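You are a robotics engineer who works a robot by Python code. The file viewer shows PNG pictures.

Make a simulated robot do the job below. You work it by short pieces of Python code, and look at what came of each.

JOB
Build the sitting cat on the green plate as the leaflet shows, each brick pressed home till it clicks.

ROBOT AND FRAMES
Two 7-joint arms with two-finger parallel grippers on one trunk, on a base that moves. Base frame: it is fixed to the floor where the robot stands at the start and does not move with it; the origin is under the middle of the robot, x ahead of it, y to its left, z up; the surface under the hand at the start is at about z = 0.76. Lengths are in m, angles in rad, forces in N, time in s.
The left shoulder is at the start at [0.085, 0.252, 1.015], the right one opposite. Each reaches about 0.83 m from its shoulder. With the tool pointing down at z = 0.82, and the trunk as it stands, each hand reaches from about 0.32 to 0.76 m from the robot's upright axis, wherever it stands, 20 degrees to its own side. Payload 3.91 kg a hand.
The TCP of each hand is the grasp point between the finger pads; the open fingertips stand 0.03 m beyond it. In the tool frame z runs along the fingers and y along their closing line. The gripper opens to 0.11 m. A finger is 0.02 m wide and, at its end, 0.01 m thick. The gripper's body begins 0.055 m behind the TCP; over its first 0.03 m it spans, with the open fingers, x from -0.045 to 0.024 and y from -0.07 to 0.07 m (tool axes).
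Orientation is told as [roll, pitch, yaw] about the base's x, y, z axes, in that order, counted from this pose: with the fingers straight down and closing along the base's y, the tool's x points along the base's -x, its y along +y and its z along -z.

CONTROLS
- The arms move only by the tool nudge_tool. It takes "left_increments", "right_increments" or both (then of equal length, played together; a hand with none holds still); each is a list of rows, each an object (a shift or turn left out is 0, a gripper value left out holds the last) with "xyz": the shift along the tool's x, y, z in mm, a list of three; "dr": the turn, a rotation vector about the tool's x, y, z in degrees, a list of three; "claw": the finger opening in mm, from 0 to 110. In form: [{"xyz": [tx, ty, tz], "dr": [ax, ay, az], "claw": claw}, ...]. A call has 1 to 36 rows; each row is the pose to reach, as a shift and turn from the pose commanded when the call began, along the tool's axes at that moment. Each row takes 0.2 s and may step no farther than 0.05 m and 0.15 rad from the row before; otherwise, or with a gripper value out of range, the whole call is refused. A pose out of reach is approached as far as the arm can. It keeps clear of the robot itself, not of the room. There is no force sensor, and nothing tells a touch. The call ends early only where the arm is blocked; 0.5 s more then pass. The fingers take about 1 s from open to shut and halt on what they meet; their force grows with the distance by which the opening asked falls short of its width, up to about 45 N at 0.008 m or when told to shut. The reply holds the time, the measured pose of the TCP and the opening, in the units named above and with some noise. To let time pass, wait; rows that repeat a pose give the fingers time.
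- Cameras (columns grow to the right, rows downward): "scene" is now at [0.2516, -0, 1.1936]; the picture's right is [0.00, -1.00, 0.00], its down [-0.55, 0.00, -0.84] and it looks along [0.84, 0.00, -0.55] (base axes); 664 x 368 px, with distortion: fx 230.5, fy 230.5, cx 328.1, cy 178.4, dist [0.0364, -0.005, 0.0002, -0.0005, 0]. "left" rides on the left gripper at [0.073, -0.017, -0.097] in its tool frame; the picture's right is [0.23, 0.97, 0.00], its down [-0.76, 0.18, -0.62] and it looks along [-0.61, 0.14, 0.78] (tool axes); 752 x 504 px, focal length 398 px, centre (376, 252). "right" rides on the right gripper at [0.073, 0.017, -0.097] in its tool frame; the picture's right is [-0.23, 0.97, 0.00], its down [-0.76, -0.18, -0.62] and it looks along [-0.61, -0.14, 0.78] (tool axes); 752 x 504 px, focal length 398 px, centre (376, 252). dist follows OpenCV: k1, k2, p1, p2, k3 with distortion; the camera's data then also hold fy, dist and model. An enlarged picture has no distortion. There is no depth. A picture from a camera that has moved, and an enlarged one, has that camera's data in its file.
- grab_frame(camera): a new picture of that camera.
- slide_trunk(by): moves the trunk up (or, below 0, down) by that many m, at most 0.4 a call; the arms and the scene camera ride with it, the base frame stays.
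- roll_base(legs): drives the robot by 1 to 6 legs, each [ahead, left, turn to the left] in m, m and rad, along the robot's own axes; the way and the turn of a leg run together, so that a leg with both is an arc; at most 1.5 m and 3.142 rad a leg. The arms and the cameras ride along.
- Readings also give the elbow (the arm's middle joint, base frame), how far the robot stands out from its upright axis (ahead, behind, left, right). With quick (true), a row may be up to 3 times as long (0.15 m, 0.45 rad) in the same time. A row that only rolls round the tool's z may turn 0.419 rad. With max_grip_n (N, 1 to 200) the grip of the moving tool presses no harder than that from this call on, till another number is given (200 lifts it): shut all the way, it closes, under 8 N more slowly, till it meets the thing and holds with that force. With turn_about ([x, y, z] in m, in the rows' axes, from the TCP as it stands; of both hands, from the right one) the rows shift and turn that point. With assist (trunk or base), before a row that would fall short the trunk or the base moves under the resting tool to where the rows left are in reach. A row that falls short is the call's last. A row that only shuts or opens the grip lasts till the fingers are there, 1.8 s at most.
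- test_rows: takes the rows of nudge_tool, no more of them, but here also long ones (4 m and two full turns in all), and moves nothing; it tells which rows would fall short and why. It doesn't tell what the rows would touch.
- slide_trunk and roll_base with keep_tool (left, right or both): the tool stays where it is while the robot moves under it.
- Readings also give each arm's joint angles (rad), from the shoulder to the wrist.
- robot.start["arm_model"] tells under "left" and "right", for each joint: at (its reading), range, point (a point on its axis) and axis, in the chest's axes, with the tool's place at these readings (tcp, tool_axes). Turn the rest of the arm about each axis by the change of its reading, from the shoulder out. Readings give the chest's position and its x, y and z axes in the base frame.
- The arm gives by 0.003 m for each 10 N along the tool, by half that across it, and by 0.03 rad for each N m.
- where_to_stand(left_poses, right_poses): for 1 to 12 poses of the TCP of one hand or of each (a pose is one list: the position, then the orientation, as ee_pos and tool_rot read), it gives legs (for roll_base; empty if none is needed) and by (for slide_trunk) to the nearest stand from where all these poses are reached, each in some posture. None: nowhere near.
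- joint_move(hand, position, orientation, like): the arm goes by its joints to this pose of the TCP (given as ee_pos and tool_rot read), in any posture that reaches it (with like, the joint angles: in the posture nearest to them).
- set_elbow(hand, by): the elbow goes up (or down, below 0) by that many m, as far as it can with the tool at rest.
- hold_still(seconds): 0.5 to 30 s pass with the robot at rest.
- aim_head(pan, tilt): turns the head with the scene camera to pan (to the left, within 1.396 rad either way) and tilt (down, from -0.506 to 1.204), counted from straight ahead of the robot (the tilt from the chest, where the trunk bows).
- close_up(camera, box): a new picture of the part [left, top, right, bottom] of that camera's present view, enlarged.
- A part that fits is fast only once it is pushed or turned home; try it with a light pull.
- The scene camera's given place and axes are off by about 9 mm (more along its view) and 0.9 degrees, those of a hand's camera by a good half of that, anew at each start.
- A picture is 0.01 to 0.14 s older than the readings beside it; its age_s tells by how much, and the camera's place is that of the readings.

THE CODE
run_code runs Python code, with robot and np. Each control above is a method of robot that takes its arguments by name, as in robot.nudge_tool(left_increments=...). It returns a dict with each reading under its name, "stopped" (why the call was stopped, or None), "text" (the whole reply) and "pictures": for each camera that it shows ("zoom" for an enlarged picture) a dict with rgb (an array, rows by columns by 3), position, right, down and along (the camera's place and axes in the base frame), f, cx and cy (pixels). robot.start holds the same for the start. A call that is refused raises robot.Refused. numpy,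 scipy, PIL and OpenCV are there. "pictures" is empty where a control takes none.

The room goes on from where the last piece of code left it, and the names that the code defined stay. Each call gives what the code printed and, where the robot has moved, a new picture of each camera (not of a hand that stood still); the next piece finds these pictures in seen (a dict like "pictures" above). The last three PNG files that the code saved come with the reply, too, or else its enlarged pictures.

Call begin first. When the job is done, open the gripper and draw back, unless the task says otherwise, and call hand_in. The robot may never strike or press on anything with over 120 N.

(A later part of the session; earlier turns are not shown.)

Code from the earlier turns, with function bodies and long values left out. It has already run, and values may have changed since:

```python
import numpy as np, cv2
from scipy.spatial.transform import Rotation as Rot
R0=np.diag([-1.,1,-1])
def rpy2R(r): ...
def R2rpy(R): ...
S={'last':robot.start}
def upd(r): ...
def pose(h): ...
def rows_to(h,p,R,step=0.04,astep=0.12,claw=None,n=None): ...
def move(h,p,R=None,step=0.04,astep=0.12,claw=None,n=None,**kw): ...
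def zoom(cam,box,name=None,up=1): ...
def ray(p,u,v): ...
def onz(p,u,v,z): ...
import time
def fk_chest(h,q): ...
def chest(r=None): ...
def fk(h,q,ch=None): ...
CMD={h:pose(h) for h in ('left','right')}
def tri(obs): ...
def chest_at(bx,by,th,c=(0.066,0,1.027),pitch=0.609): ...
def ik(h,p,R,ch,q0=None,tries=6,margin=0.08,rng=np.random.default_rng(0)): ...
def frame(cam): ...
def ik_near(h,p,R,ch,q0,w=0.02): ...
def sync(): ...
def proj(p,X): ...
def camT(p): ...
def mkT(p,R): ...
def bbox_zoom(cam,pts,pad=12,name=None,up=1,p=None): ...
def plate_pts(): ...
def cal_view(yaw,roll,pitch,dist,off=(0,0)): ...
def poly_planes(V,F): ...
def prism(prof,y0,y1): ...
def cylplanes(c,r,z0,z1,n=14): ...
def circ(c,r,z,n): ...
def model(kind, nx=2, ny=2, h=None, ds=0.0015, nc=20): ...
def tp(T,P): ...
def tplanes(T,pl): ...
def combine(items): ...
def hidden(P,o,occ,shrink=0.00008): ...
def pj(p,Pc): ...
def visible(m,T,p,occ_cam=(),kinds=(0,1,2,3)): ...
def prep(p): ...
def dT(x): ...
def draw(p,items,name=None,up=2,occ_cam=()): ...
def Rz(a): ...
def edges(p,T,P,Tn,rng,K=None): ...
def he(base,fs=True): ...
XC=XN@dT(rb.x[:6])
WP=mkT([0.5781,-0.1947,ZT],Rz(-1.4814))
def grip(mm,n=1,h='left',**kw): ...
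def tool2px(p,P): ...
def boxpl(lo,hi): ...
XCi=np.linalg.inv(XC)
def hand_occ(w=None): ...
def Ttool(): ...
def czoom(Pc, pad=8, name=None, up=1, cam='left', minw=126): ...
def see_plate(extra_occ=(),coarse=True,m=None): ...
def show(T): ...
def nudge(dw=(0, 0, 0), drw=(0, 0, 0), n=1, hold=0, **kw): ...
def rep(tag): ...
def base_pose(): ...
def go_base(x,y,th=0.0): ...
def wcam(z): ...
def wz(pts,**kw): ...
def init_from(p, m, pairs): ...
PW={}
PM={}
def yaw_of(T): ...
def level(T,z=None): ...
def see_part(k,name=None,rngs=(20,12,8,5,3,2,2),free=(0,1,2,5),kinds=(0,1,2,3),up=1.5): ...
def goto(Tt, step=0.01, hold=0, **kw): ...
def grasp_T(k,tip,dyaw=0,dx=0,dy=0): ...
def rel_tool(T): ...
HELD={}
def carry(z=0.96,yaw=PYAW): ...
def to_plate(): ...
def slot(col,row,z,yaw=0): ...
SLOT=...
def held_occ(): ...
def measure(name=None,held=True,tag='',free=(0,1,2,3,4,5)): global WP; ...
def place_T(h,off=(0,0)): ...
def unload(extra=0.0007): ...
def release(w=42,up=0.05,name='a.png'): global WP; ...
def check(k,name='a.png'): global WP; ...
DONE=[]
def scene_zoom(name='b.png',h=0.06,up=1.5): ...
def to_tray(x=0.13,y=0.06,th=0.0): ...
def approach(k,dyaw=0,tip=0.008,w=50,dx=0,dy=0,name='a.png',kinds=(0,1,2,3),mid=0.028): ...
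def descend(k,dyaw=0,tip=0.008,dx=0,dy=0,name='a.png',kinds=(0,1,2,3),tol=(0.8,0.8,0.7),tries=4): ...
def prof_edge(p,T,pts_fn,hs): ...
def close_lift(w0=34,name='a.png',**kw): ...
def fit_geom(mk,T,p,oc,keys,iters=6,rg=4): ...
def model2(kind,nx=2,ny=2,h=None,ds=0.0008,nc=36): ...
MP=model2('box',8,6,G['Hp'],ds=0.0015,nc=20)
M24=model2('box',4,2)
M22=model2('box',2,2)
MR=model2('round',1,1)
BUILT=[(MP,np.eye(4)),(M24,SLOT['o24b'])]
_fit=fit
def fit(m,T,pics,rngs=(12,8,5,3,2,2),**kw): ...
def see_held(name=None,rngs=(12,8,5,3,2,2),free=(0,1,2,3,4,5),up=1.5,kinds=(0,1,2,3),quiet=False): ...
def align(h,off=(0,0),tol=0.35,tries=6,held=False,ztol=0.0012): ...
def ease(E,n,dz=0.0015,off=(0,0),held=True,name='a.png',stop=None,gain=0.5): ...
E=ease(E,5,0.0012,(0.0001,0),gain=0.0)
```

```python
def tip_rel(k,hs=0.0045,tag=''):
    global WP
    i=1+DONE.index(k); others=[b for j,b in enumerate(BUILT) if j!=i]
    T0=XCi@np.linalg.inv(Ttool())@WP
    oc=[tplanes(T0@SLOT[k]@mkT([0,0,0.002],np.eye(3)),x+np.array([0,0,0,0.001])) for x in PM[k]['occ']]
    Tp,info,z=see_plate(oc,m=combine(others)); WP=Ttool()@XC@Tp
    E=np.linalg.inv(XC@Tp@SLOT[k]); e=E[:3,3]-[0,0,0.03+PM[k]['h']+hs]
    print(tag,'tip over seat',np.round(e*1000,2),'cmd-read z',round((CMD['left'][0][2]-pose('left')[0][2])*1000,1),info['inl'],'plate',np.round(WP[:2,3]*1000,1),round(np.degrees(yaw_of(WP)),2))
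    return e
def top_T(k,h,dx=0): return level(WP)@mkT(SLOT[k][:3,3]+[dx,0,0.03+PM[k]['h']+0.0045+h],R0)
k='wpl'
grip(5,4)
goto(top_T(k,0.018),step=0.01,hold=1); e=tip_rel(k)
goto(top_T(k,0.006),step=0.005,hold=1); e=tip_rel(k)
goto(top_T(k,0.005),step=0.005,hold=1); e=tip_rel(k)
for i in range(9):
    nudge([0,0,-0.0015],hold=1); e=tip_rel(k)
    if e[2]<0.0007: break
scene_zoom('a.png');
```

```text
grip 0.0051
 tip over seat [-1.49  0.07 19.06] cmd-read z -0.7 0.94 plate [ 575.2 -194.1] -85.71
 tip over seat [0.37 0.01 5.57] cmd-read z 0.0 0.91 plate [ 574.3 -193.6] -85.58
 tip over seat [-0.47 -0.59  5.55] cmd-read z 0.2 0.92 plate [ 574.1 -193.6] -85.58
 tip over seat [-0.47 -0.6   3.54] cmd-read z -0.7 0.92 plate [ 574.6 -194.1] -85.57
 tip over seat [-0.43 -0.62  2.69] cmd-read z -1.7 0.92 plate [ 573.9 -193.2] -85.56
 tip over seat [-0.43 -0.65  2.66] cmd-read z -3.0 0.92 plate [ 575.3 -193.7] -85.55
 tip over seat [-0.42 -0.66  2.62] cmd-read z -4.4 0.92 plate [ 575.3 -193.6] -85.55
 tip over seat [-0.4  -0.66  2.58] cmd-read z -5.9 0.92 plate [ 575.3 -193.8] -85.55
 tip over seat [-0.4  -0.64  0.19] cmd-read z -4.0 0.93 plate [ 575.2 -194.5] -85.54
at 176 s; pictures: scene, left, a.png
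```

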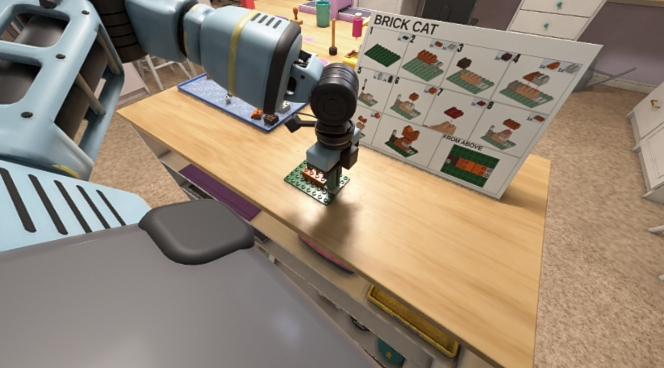

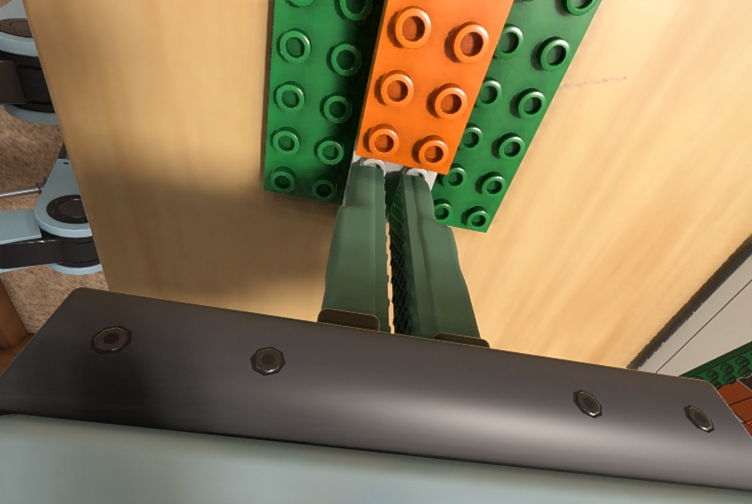

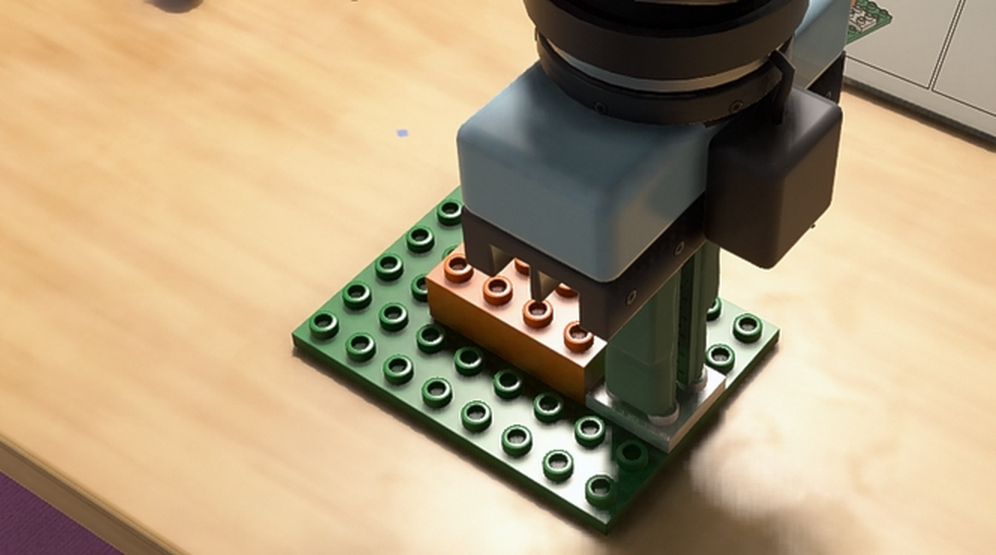

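```python
nudge([0,0,-0.004],n=2,hold=2); e=tip_rel(k)
nudge([0,0,0.015],n=3); nudge([0,0,0.03],n=2); grip(44,4)
check('wpl','b.png')
to_tray(0.13,-0.2)
PW['br22']=PW['br22']@mkT([0,0,0],Rz(-np.pi/2)); print(show(PW['br22']))
T=approach('br22',w=46,mid=0.032)
```

```text
tip over seat [-0.41 -0.67 -0.14] cmd-read z -7.7 0.91 plate [ 575.3 -194.6] -85.54
grip 0.0443
check wpl ([-0.17, 0.02, 0.74], [-0.22, -0.25, -0.05]) {'n': 438, 'of': 456, 'med': 0.35, 'inl': 0.9} plate ([575.86, -193.11, 760.62], [0.09, 0.47, -85.55]) 0.93
left at [ 0.5781 -0.2412  0.9302] rpy [0.002, 0.0, -1.497] err mm [ 0.5 -1.1  0.2] grip 0.0443
left at [ 0.5575 -0.1989  0.9607] rpy [0.004, -0.002, -1.482] err mm [ 0.3 -1.1  0.7] grip 0.0443
base [0.1298, -0.2063, -0.003] hand [0.5825, 0.1, 0.96] [0.003, 0.0, -1.498] t 184.7
([659.01, 62.41, 762.7], [0.0, 0.0, -81.86])
left at [0.6607 0.0656 0.9192] rpy [-0.004, 0.001, -1.431] err mm [ 1.7  3.2 -0.8] grip 0.0463
br22 ([657.39, 63.82, 762.7], [0.0, 0.0, -82.1]) {'n': 542, 'of': 592, 'med': 0.58, 'inl': 0.65}
br22 ([657.52, 63.65, 764.62], [0.0, 0.0, -81.95]) {'n': 559, 'of': 591, 'med': 0.27, 'inl': 0.85}
([0.39, -0.47, 31.68], [0.29, -0.34, 0.19])
at 190 s; pictures: scene, right, left, b.png, a.png
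```

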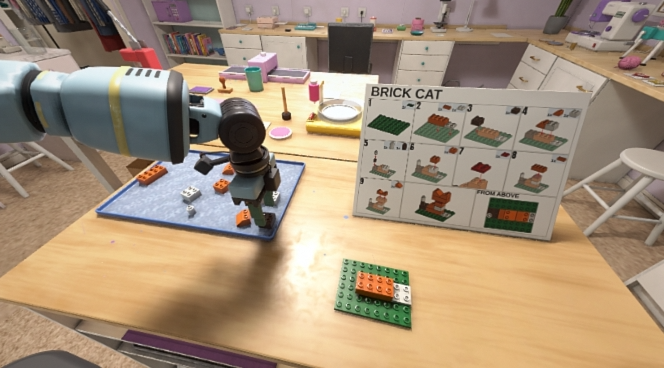

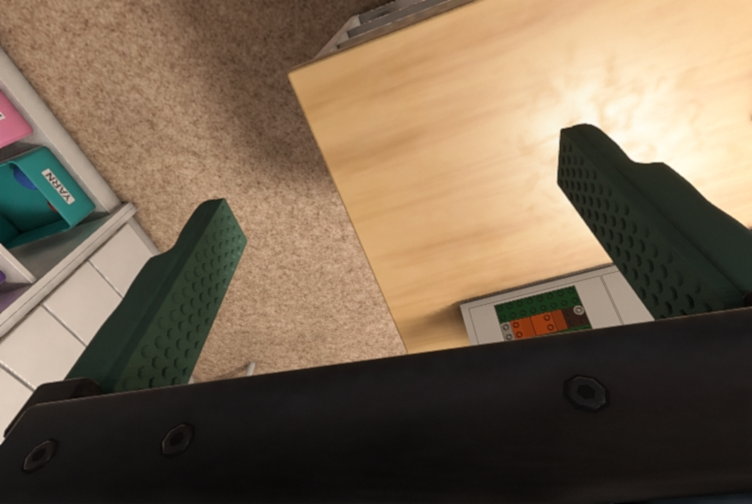

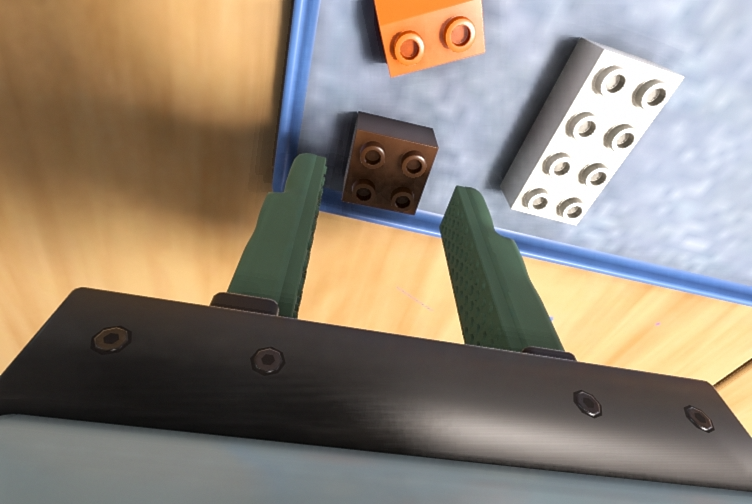

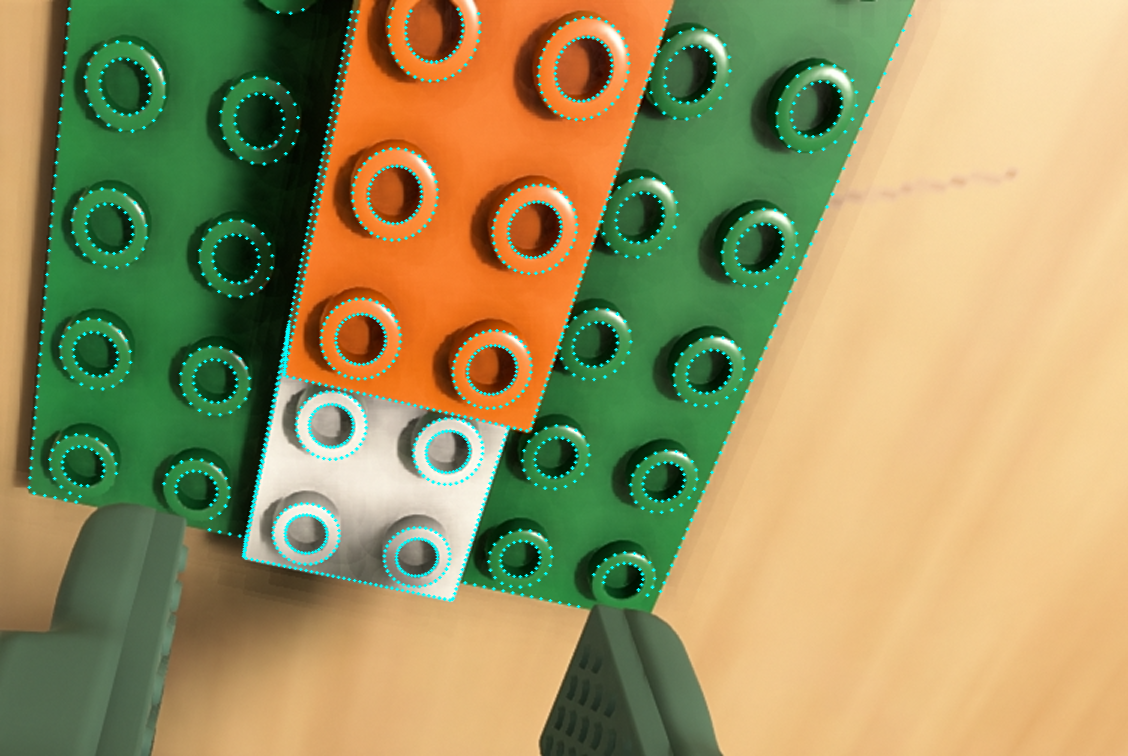

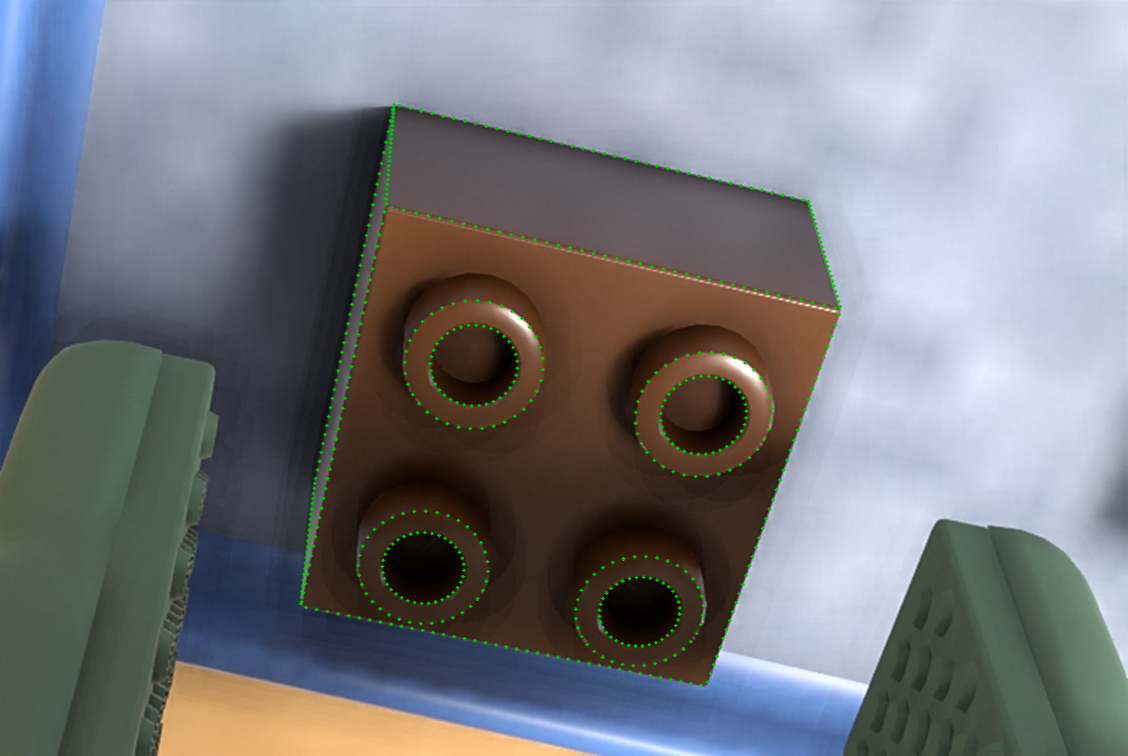

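```python
grip(43,3)
T=descend('br22',tip=0.008,tol=(1.2,1.2,0.9),tries=2)
close_lift(name=None)
to_plate()
goto(place_T(0.05),step=0.03,hold=1); E=measure()
goto(place_T(0.028,(-0.002,0)),step=0.012,hold=1); E=measure('a.png')
```

```text
grip 0.0431
br22 ([656.23, 62.62, 764.03], [0.0, 0.0, -82.11]) {'n': 568, 'of': 591, 'med': 0.41, 'inl': 0.84}
([0.64, 0.89, 12.07], [-0.46, 0.23, 0.12])
br22 ([655.52, 64.07, 765.22], [0.0, 0.0, -81.97]) {'n': 564, 'of': 591, 'med': 0.35, 'inl': 0.85}
([-1.22, 0.15, 8.48], [0.17, -0.34, -0.36])
br22 ([656.4, 64.36, 764.61], [0.0, 0.0, -81.9]) {'n': 569, 'of': 591, 'med': 0.33, 'inl': 0.82}
([0.37, -0.66, 7.09], [0.11, 0.34, 0.14])
grip 0.0345
grip 0.0303
held br22 ([0.1, 0.35, 7.25], [0.28, 0.22, 0.15]) {'n': 447, 'of': 460, 'med': 0.35, 'inl': 0.8}
held br22 ([0.11, 0.34, 7.25], [0.25, 0.29, 0.16]) {'n': 440, 'of': 460, 'med': 0.29, 'inl': 0.79}
width 0.0303
left at [0.6565 0.0636 0.9313] rpy [-0.001, 0.003, -1.43] err mm [1.1 0.7 1.3] grip 0.0303
left at [0.5818 0.1027 0.9613] rpy [-0.004, 0.001, -1.476] err mm [1.  0.2 1.3] grip 0.0303
base [0.114, -0.5208, 0.006] hand [0.5608, -0.2096, 0.962] [-0.003, -0.001, -1.471] t 201.5
 err [-0.36, -0.85, 49.93] [-0.19, 0.66, 0.05] | inhand [0.19, 0.38, 7.1] [0.18, 0.17, 0.14] | inl 0.9 | cmd-read z 0.6 plate [ 575.  -193.2] -85.56
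 err [-2.63, -0.14, 28.31] [0.35, 0.09, 0.06] | inhand [0.21, 0.38, 7.05] [0.2, 0.14, 0.13] | inl 0.81 | cmd-read z 0.9 plate [ 575.7 -194.6] -85.68
at 205 s; pictures: scene, right, left, a.png
```

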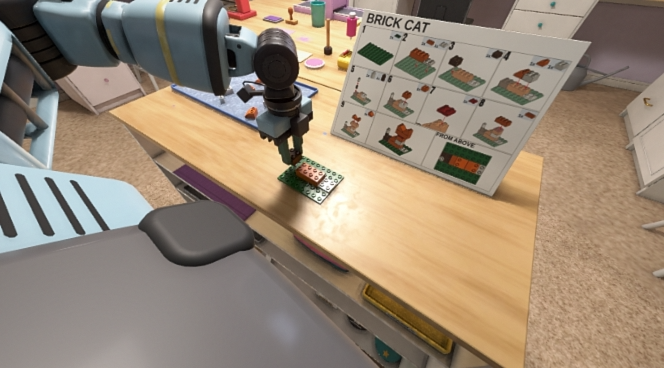

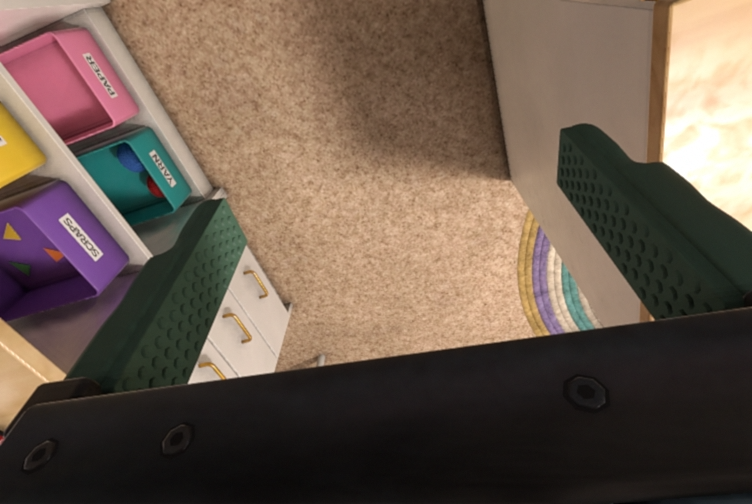

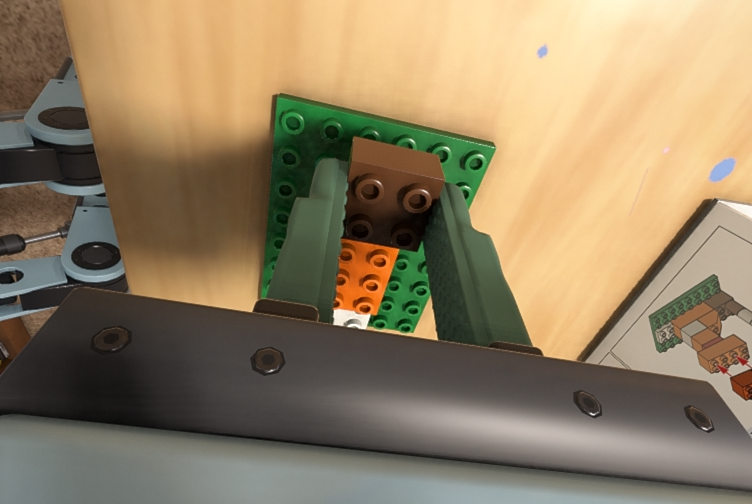

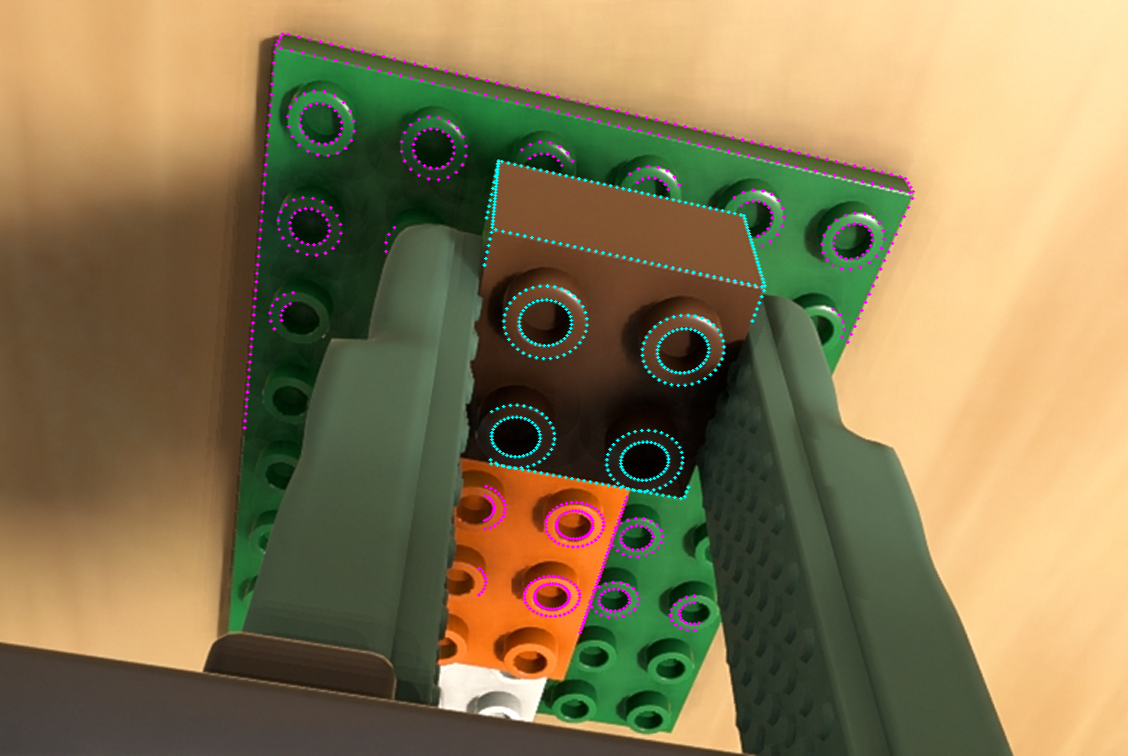

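```python
def seat(off=(0,0),maxover=0.012,name='a.png',press=True,tol=0.25,free=(0,1,2,3,4,5)):
    for attempt in range(4):
        E=align(0.0058,off,tol=tol,tries=8,ztol=0.0009)
        base=CMD['left'][0][2]-E[2,3]; ok=False
        for i in range(7):
            c=-0.3*(WP@SLOT[HELD['k']])[:3,:3]@np.array([E[0,3]-off[0],E[1,3]-off[1],0])
            nudge([c[0],c[1],-0.001],hold=1); E=measure(tag='down',held=False); over=base-(CMD['left'][0][2]-E[2,3])
            if E[2,3]<0.0038: ok=True; break
            if over>0.002: break
        if ok: break
        print('not entered; again'); nudge([0,0,over+0.001],hold=1); E=measure(held=False)
    if not ok: measure(name); return None
    if not press: return E,base
    for i in range(14):
        nudge([0,0,-0.0015],hold=1); E=measure(tag='press',free=free); over=base-(CMD['left'][0][2]-E[2,3]); 
        if E[2,3]<0.0011 or over>maxover: break
    print('over mm',round(over*1000,1))
    if E[2,3]<0.0011:
        nudge([0,0,-0.003],n=2,hold=2); E=measure(name,tag='last push',free=free)
    else: measure(name,free=free)
    return E,base
def pull_test(base,E,free=(0,1,2,3,4,5)):
    z0=base+E[2,3]
    nudge([0,0,z0-CMD['left'][0][2]-0.0005],n=3,hold=1); measure(tag='neutral',free=free); a=WP[2,3]
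    nudge([0,0,0.003],n=2,hold=1); E=measure(tag='pull',free=free); print('plate rose mm',round((WP[2,3]-a)*1000,1))
    nudge([0,0,-0.0032],n=2,hold=2); E=measure(tag='back',free=free); return E
E=align(0.024,(-0.002,0),tol=0.8,tries=1)
E=align(0.008,(-0.0012,0),tol=0.7,tries=2)
out=seat()
```

```text
align err [-1.34, 0.72, 23.62] [0.29, 0.09, 0.02] | inhand [0.21, 0.38, 7.05] [0.2, 0.14, 0.13] | inl 0.82 | cmd-read z 1.5 plate [ 575.6 -193.7] -85.64
align err [-0.76, 0.56, 6.86] [-0.71, -1.45, 0.21] | inhand [0.21, 0.38, 7.05] [0.2, 0.14, 0.13] | inl 0.78 | cmd-read z 2.2 plate [ 574.9 -192.8] -85.7
align err [-0.64, 0.11, 7.79] [-0.16, -0.47, -0.19] | inhand [0.21, 0.38, 7.05] [0.2, 0.14, 0.13] | inl 0.77 | cmd-read z 1.1 plate [ 574.8 -192.1] -85.71
align err [0.28, 0.6, 6.05] [-0.32, -0.5, -0.09] | inhand [0.21, 0.38, 7.05] [0.2, 0.14, 0.13] | inl 0.75 | cmd-read z 0.7 plate [ 574.6 -193.6] -85.7
align err [-0.62, -0.03, 5.98] [-0.17, 0.19, -0.07] | inhand [0.21, 0.38, 7.05] [0.2, 0.14, 0.13] | inl 0.76 | cmd-read z 1.0 plate [ 574.9 -193.4] -85.78
align err [-0.27, -0.46, 5.5] [-0.2, 0.18, -0.08] | inhand [0.21, 0.38, 7.05] [0.2, 0.14, 0.13] | inl 0.75 | cmd-read z 1.4 plate [ 574.9 -193.5] -85.72
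align err [0.64, 0.31, 5.53] [0.05, -0.15, 0.33] | inhand [0.21, 0.38, 7.05] [0.2, 0.14, 0.13] | inl 0.74 | cmd-read z 2.0 plate [ 576.1 -193.7] -85.6
align err [-0.23, -0.38, 5.54] [0.13, -0.24, -0.06] | inhand [0.21, 0.38, 7.05] [0.2, 0.14, 0.13] | inl 0.76 | cmd-read z 2.3 plate [ 576.  -193.5] -85.79
align err [-0.29, -0.35, 5.55] [0.14, -0.24, -0.07] | inhand [0.21, 0.38, 7.05] [0.2, 0.14, 0.13] | inl 0.75 | cmd-read z 2.4 plate [ 576.1 -193.5] -85.78
align err [-0.04, 0.1, 5.6] [-0.2, 0.19, -0.08] | inhand [0.21, 0.38, 7.05] [0.2, 0.14, 0.13] | inl 0.78 | cmd-read z 2.1 plate [ 576.  -193.4] -85.77
down err [-0.07, -0.04, 4.62] [-0.18, 0.2, -0.08] | inhand [0.21, 0.38, 7.05] [0.2, 0.14, 0.13] | inl 0.77 | cmd-read z 1.6 plate [ 575.5 -194.1] -85.89
down err [-0.08, -0.01, 4.6] [-0.15, 0.22, -0.08] | inhand [0.21, 0.38, 7.05] [0.2, 0.14, 0.13] | inl 0.77 | cmd-read z 0.6 plate [ 575.5 -194.2] -85.89
down err [0.08, 0.03, 3.17] [-0.2, 0.18, -0.1] | inhand [0.21, 0.38, 7.05] [0.2, 0.14, 0.13] | inl 0.77 | cmd-read z 1.4 plate [ 574.3 -194. ] -85.87
press err [0.48, -0.1, 2.25] [-0.24, 0.24, -0.1] | inhand [0.23, 0.39, 7.02] [0.2, 0.19, 0.11] | inl 0.73 | cmd-read z -0.0 plate [ 575.2 -192. ] -85.84
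press err [0.33, -0.13, 2.07] [-0.07, 0.21, 0.1] | inhand [0.2, 0.39, 7.07] [0.18, 0.16, 0.09] | inl 0.78 | cmd-read z -1.2 plate [ 575.2 -192.2] -85.91
press err [0.34, -0.11, 1.84] [-0.07, 0.29, 0.08] | inhand [0.19, 0.38, 7.08] [0.18, 0.15, 0.09] | inl 0.77 | cmd-read z -2.5 plate [ 575.2 -192.2] -85.88
press err [0.34, -0.12, 1.4] [-0.07, 0.38, 0.08] | inhand [0.17, 0.38, 7.11] [0.18, 0.13, 0.08] | inl 0.77 | cmd-read z -2.7 plate [ 575.  -192.7] -85.88
press err [0.55, -0.06, -0.29] [-0.25, 0.51, -0.14] | inhand [0.2, 0.39, 7.09] [0.16, 0.2, 0.08] | inl 0.76 | cmd-read z -2.8 plate [ 575.4 -193. ] -85.66
over mm 4.6
last push err [0.53, -0.09, -0.92] [-0.5, 0.3, -0.09] | inhand [0.2, 0.4, 7.02] [0.22, 0.03, 0.04] | inl 0.77 | cmd-read z -5.0 plate [ 575.  -192.9] -85.62
at 216 s; pictures: scene, left, a.png
```

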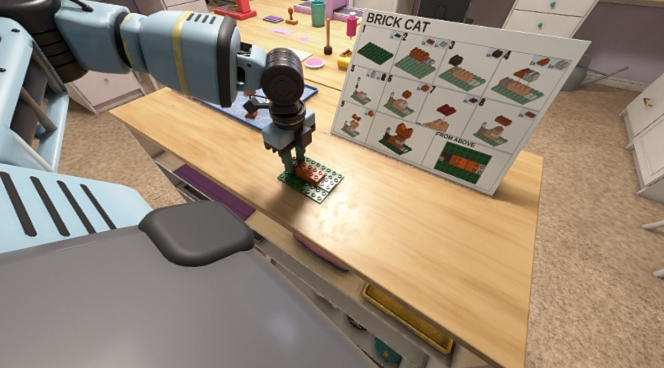

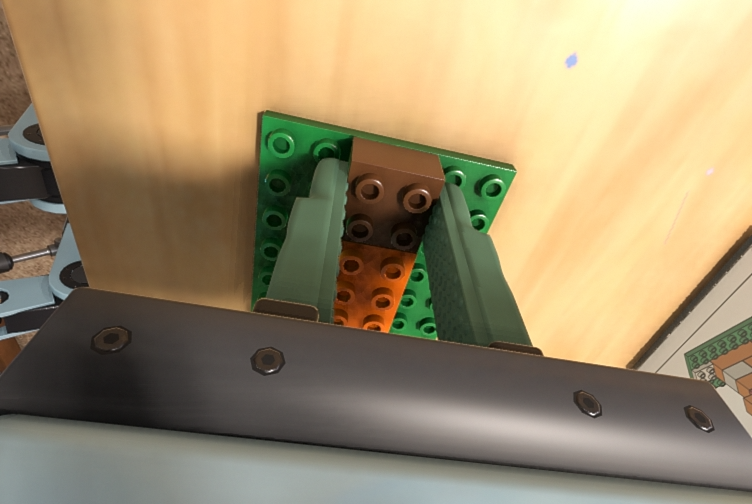

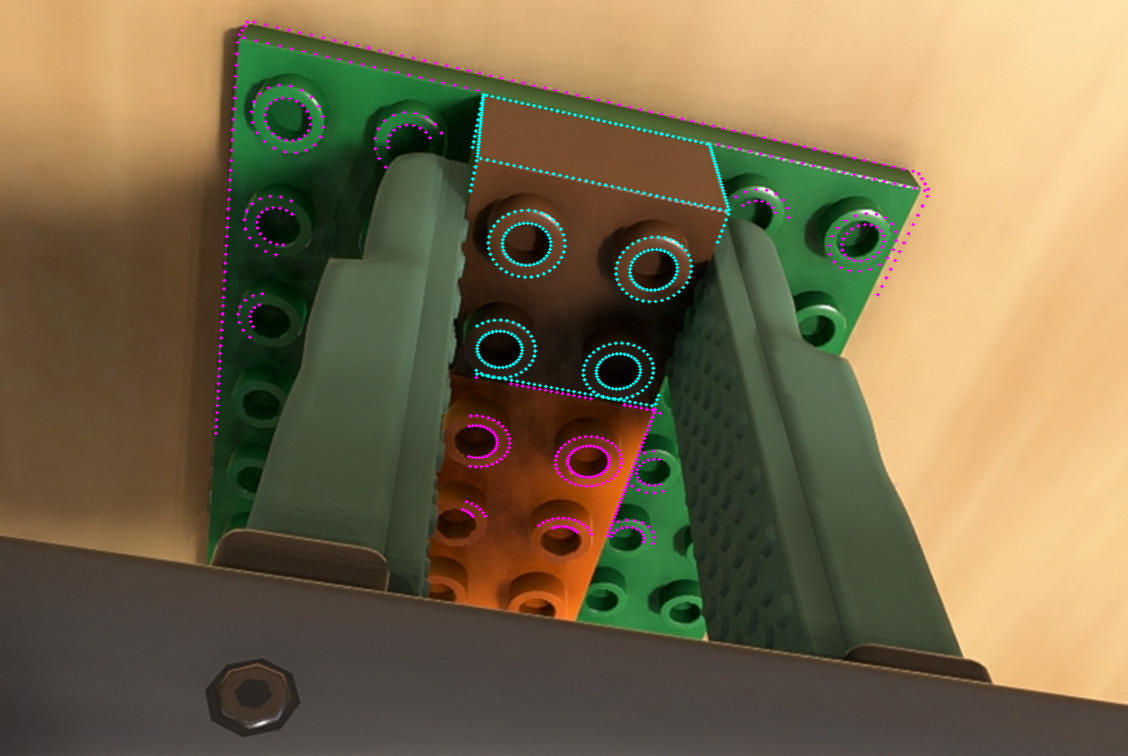

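```python
def score(m,T,z,oc,kinds=(0,1,2)):
    P,Tn,K=visible(m,T,z,oc,kinds); q,n,w,d=edges(z,T,P,Tn,3,K); return float(np.mean(np.exp(-0.5*(d/0.8)**2)*np.sqrt(w)))
def see_plate(extra_occ=(),coarse=True,m=None):
    m=m or combine(BUILT); T0=XCi@np.linalg.inv(Ttool())@level(WP)
    z=czoom(tp(T0,m['P'][::7])); oc=hand_occ()+list(extra_occ)
    # keep only points seen from about here, to save time
    P,Tn,K=visible(m,T0,z,oc,(0,1,2)); mm=dict(P=P,T=Tn,K=K,occ=[])
    T1,_,_=_fit(mm,T0,[z],rngs=(16,10),kinds=(0,1),free=(0,1,2,5))
    C=[]; c=tp(T1,P).mean(0); u=c/np.linalg.norm(c)
    for Ts in [T0]+[mkT(u*d,np.eye(3))@T1 for d in (-0.003,0,0.003)]:
        T,_,_=_fit(mm,Ts,[z],rngs=(7,5,3),free=(0,1,2,5)); T,_,_=_fit(mm,T,[z],rngs=(3,2)); C.append((score(mm,T,z,()),T))
    s,T=max(C,key=lambda a:a[0])
    T,info,_=_fit(m,T,[z],rngs=(3,2,2),kinds=(0,1,2),occ_cam=oc); info['sc']=[round(a[0],2) for a in C]; S['pinfo']=info
    return T,info,z
t0=time.time(); E=measure('a.png'); print(S['pinfo'],time.time()-t0)
```

```text
err [0.34, -0.15, -0.76] [-0.35, 0.29, 0.12] | inhand [0.2, 0.39, 7.02] [0.22, 0.02, 0.04] | inl 0.8 | cmd-read z -5.0 plate [ 574.9 -193.1] -85.82
{'n': 441, 'of': 505, 'med': 0.32, 'inl': 0.8, 'sc': [0.65, 0.65, 0.65, 0.66]} 3.8693838119506836
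at 216 s; pictures: a.png
```

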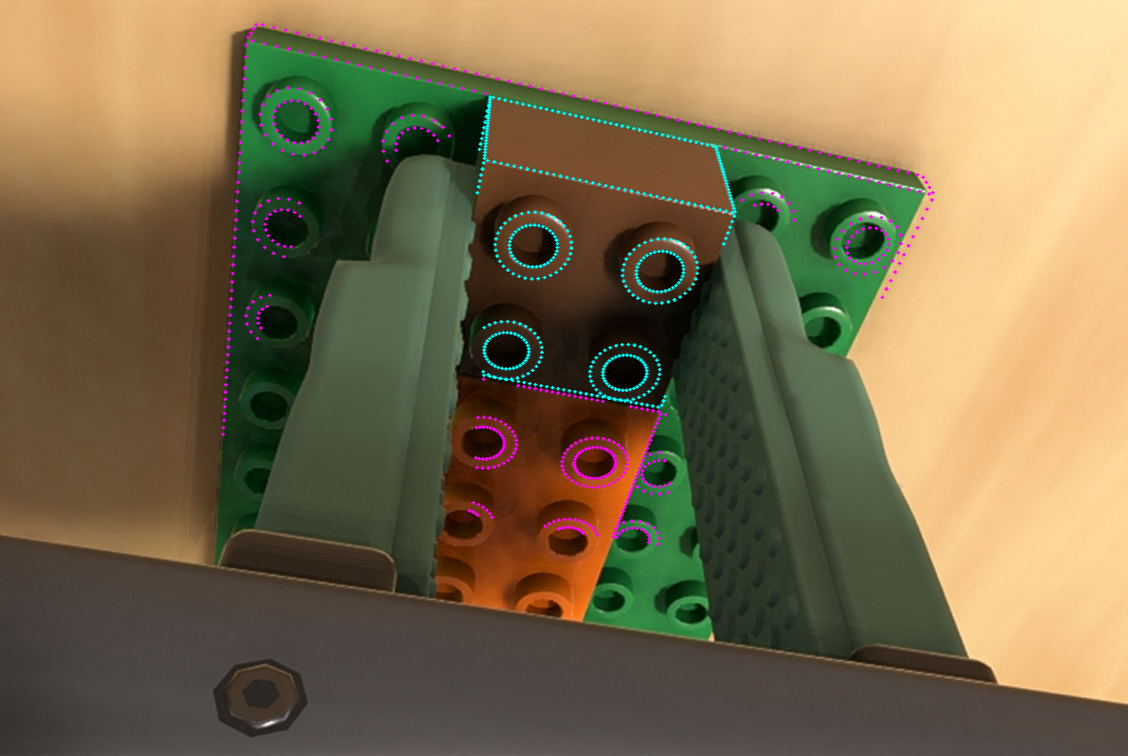

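```python
def hand_occ(w=None):
    w=(S['last']['left_grip_width'] if w is None else w)/2; B=[]
    for s in (-1,1):
        for x,t,z0,z1 in ((0.0100,0.0105,0.0,0.0300),(0.0112,0.0150,-0.06,0.004)):
            ys=sorted([s*(w-0.0002),s*(w+t)]); B.append(boxpl([-x,ys[0]-0.0003,z0],[x,ys[1]-0.0003,z1]))
    B.append(boxpl([-0.05,-0.09,-0.075],[0.024,0.09,-0.0555]))
    return [tplanes(XCi,b) for b in B]
T0=XCi@np.linalg.inv(Ttool())@level(WP)
others=[tplanes(T0,x+np.array([0,0,0,0.0005])) for x in combine(BUILT[1:])['occ']]
Tp,info,z=see_plate(held_occ()+others,m=MP); print(info, show(np.linalg.inv(Tp@SLOT['br22'])@HELD['T']), show(Ttool()@XC@Tp))
To,info,_=fit(M24,Tp@SLOT['o24b'],[z],rngs=(5,3,2,2),free=(0,1,2),occ_cam=hand_occ()+held_occ()); print(info,show(np.linalg.inv(Tp@SLOT['o24b'])@To))
draw(z,[(MP,Tp,(255,0,255),hand_occ()+held_occ()+others),(M24,Tp@SLOT['o24b'],(0,0,255),hand_occ()+held_occ()),(M22,HELD['T'],(0,255,255),hand_occ())],'a.png',up=2)
scene_zoom();
```

```text
{'n': 469, 'of': 488, 'med': 0.2, 'inl': 0.93, 'sc': [0.85, 0.85, 0.85, 0.85]} ([-0.15, 0.05, 0.63], [0.09, 1.6, -0.08]) ([574.88, -193.76, 759.52], [0.09, -0.07, -85.61])
{'n': 291, 'of': 301, 'med': 0.35, 'inl': 0.89} ([-0.18, -0.12, 1.01], [0.0, 0.0, 0.0])
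at 216 s; pictures: a.png, b.png
```

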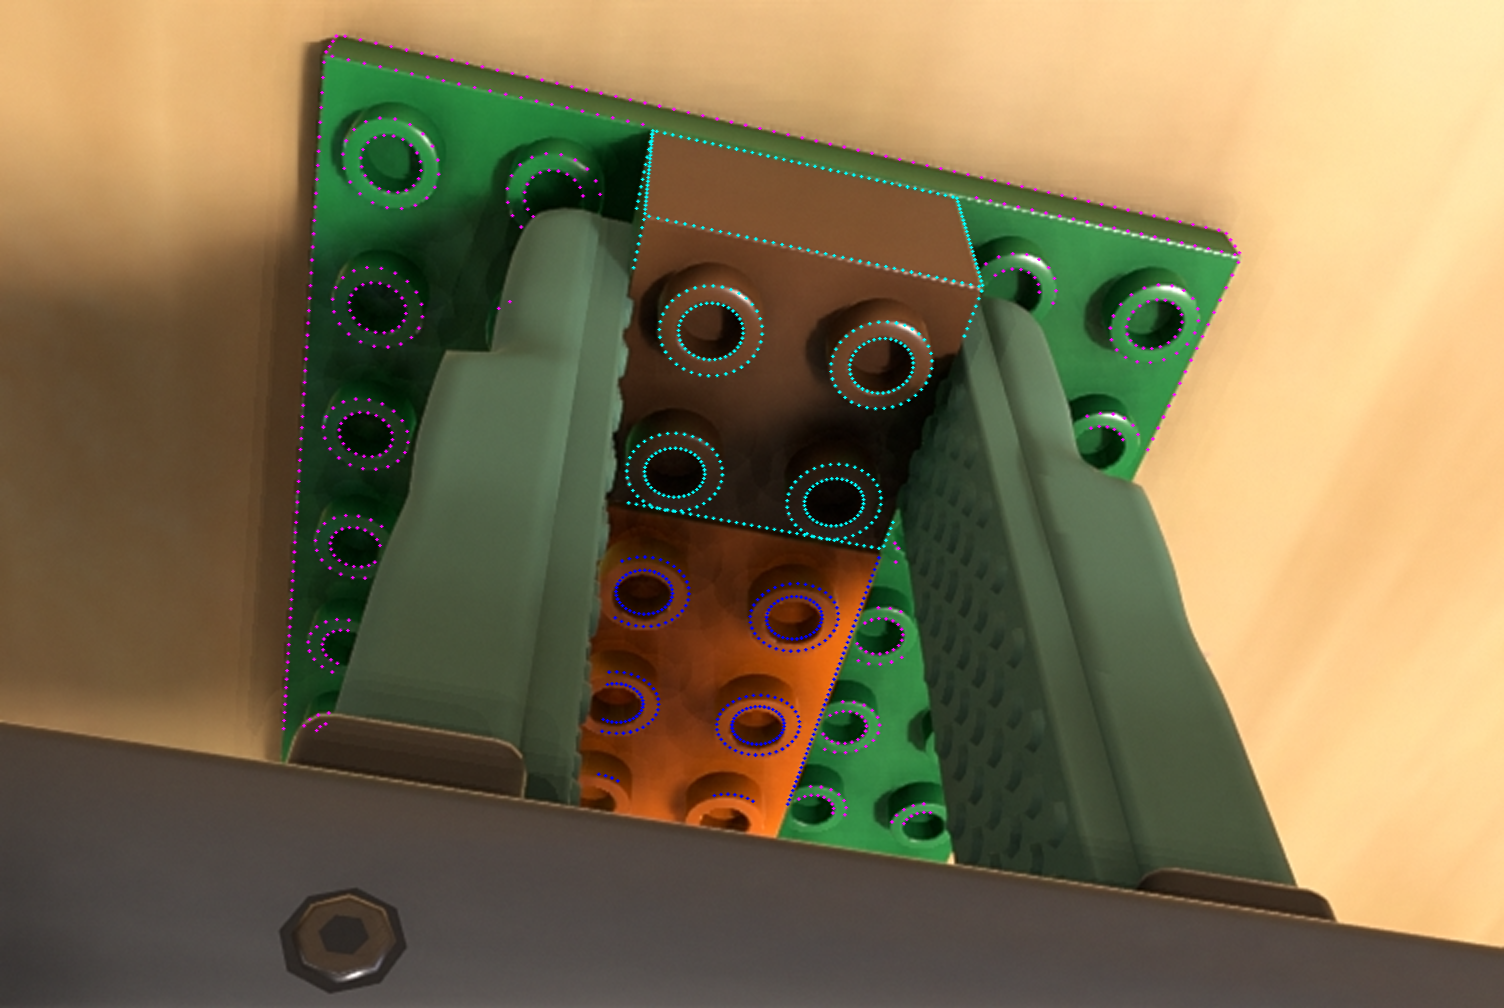

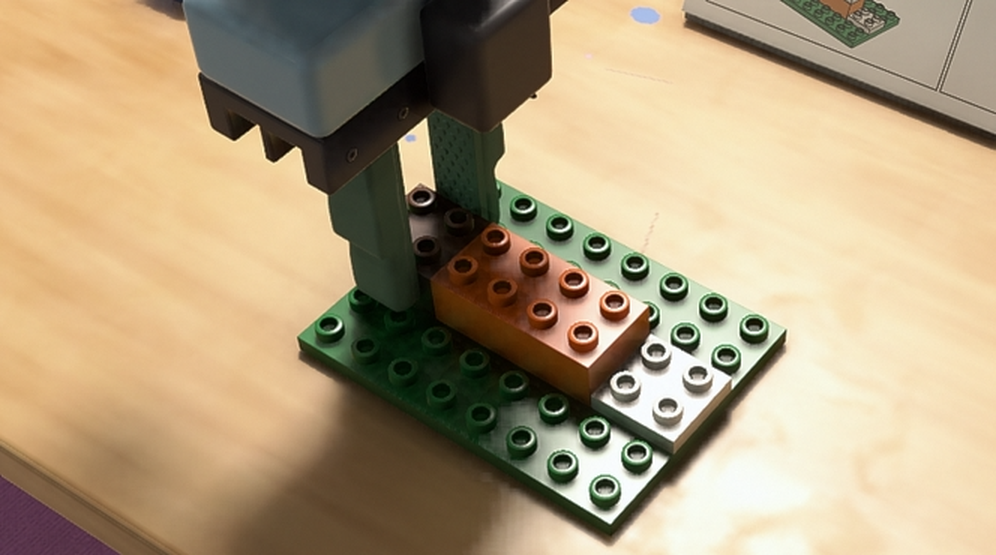

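```python
_see_plate=see_plate
def see_plate(extra_occ=(),coarse=True,m=None):
    T0=XCi@np.linalg.inv(Ttool())@level(WP)
    oth=[tplanes(T0,x+np.array([0,0,0,0.0005])) for x in combine(BUILT[1:])['occ']] if len(BUILT)>1 else []
    return _see_plate(list(extra_occ)+oth,m=MP)
print(S['last']['left_tool_rot'], np.round(R2rpy(CMD['left'][1]),3))
E=measure()
def untilt(E,g=1.0):
    Ws=WP@SLOT[HELD['k']]; rv=-g*Ws[:3,:3]@Rot.from_matrix(E[:3,:3]).as_rotvec(); rv[2]=0
    c=(Ws@E)[:3,3]; r=Ttool()[:3,3]-c; dw=Rot.from_rotvec(rv).as_matrix()@r-r
    nudge(dw,rv,n=2,hold=2)
untilt(E); E=measure(tag='levelled')
for i in range(2):
    nudge([0,0,-0.0015],hold=2); E=measure('a.png',tag='press')
print(S['last']['left_tool_rot'])
```

```text
[0.007, 0.027, -1.495] [ 0.015  0.028 -1.491]
 err [-0.15, 0.04, 0.69] [0.09, 1.54, -0.11] | inhand [0.24, 0.41, 6.97] [0.22, 0.08, 0.06] | inl 0.93 | cmd-read z -5.0 plate [ 574.9 -193.8] -85.61
levelled err [0.05, 0.05, 0.25] [0.18, -0.12, -0.25] | inhand [0.29, 0.4, 7.01] [0.21, 0.43, 0.15] | inl 0.94 | cmd-read z -5.4 plate [ 573.9 -194.2] -85.73
press err [0.05, 0.04, 0.26] [0.18, -0.13, -0.25] | inhand [0.29, 0.41, 7.0] [0.21, 0.42, 0.14] | inl 0.93 | cmd-read z -6.9 plate [ 573.9 -194.3] -85.72
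press err [0.05, 0.04, 0.28] [0.19, -0.12, -0.26] | inhand [0.29, 0.4, 7.0] [0.22, 0.43, 0.14] | inl 0.93 | cmd-read z -8.4 plate [ 574.  -194.3] -85.71
[0.008, 0.003, -1.498]
at 219 s; pictures: scene, a.png
```

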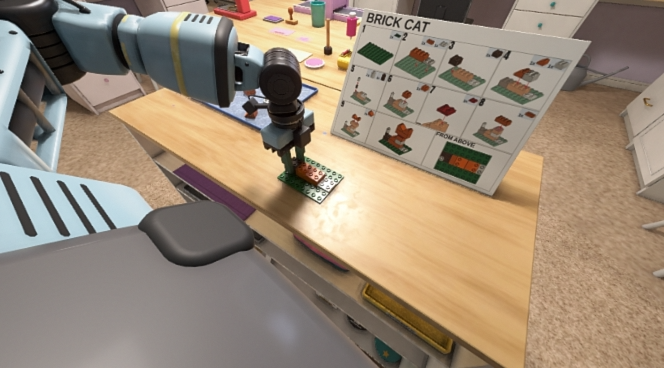

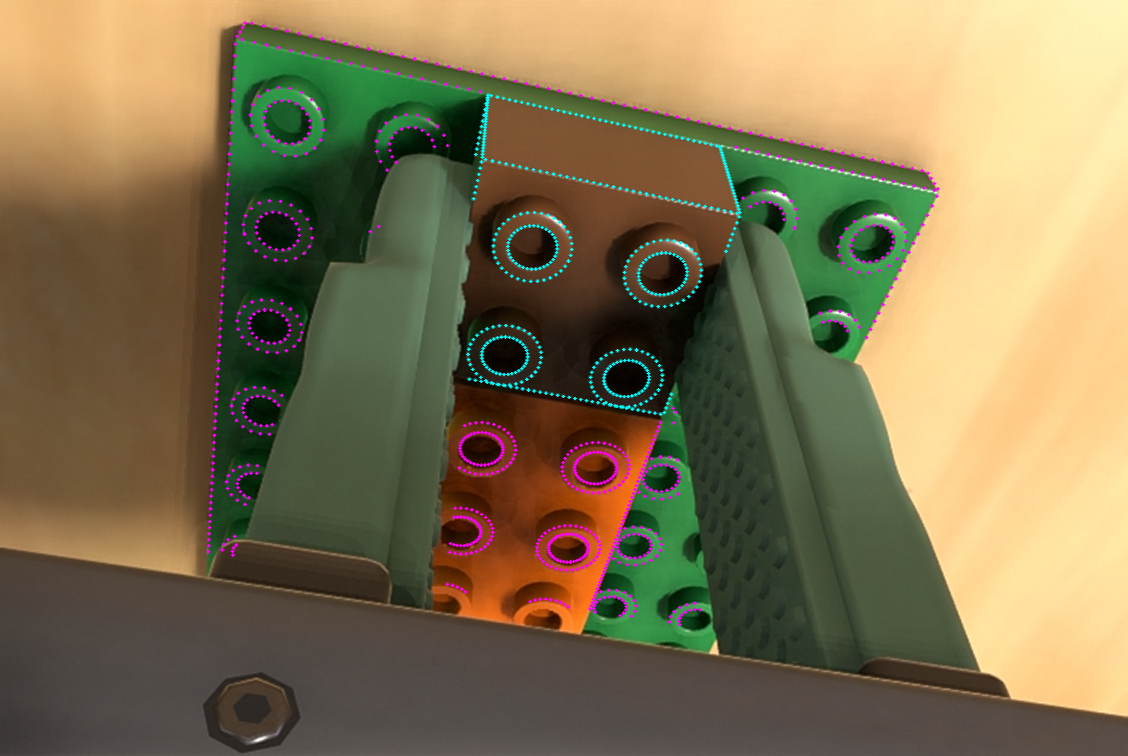

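```python
def check(k,name='a.png'):
    global WP
    i=1+DONE.index(k); m=PM[k]; others=[b for j,b in enumerate(BUILT) if j!=i]
    Tp,info,z=see_plate(); WP=Ttool()@XC@Tp
    oc2=hand_occ()+[tplanes(Tp,x-np.array([0,0,0,0.0001])) for x in combine(others)['occ']]
    T=Tp@SLOT[k]; z2=czoom(tp(T,m['P']),pad=10)
    T,inf2,_=fit(m,T,[z2],rngs=(10,6,4,3,2,2),free=(0,1,2) if m is MR else (0,1,2,3,4,5),occ_cam=oc2)
    E=np.linalg.inv(Tp@SLOT[k])@T
    print('check',k,show(E),inf2,'plate',show(WP),info['inl'])
    if name: draw(z,[(combine(BUILT),Tp,(0,255,255))],name,up=1.5,occ_cam=hand_occ())
    return E
E=pull_test(out[1]+0.0005,E)
E=release(w=42,up=0.05)
check('o24b',None); check('wpl',None)
scene_zoom();
```

```text
neutral err [0.05, 0.06, 0.26] [0.18, -0.14, -0.24] | inhand [0.29, 0.4, 7.0] [0.22, 0.42, 0.13] | inl 0.9 | cmd-read z 1.3 plate [ 575.7 -194.1] -85.55
pull err [0.03, 0.05, 0.29] [0.16, -0.15, -0.24] | inhand [0.29, 0.4, 7.0] [0.22, 0.42, 0.13] | inl 0.9 | cmd-read z 1.9 plate [ 575.9 -193.8] -85.66
plate rose mm 2.5
back err [0.07, 0.08, 0.14] [0.14, -0.02, -0.21] | inhand [0.18, 0.36, 7.14] [0.22, 0.31, 0.1] | inl 0.93 | cmd-read z 1.7 plate [ 575.2 -194.7] -85.54
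grip 0.0425
check br22 ([0.04, 0.06, 0.22], [0.26, -0.04, -0.1]) {'n': 578, 'of': 592, 'med': 0.33, 'inl': 0.77} plate ([575.84, -193.87, 760.03], [-0.06, -0.13, -85.6]) 0.9
check o24b ([-0.35, -0.01, 0.79], [0.26, 0.66, 0.04]) {'n': 887, 'of': 930, 'med': 0.27, 'inl': 0.9} plate ([575.84, -193.87, 760.03], [-0.06, -0.14, -85.6]) 0.93
check wpl ([-0.48, 0.06, 0.67], [0.04, -0.0, 0.04]) {'n': 322, 'of': 372, 'med': 0.36, 'inl': 0.82} plate ([575.84, -193.86, 760.03], [-0.07, -0.14, -85.6]) 0.92
at 224 s; pictures: scene, left, a.png, b.png
```

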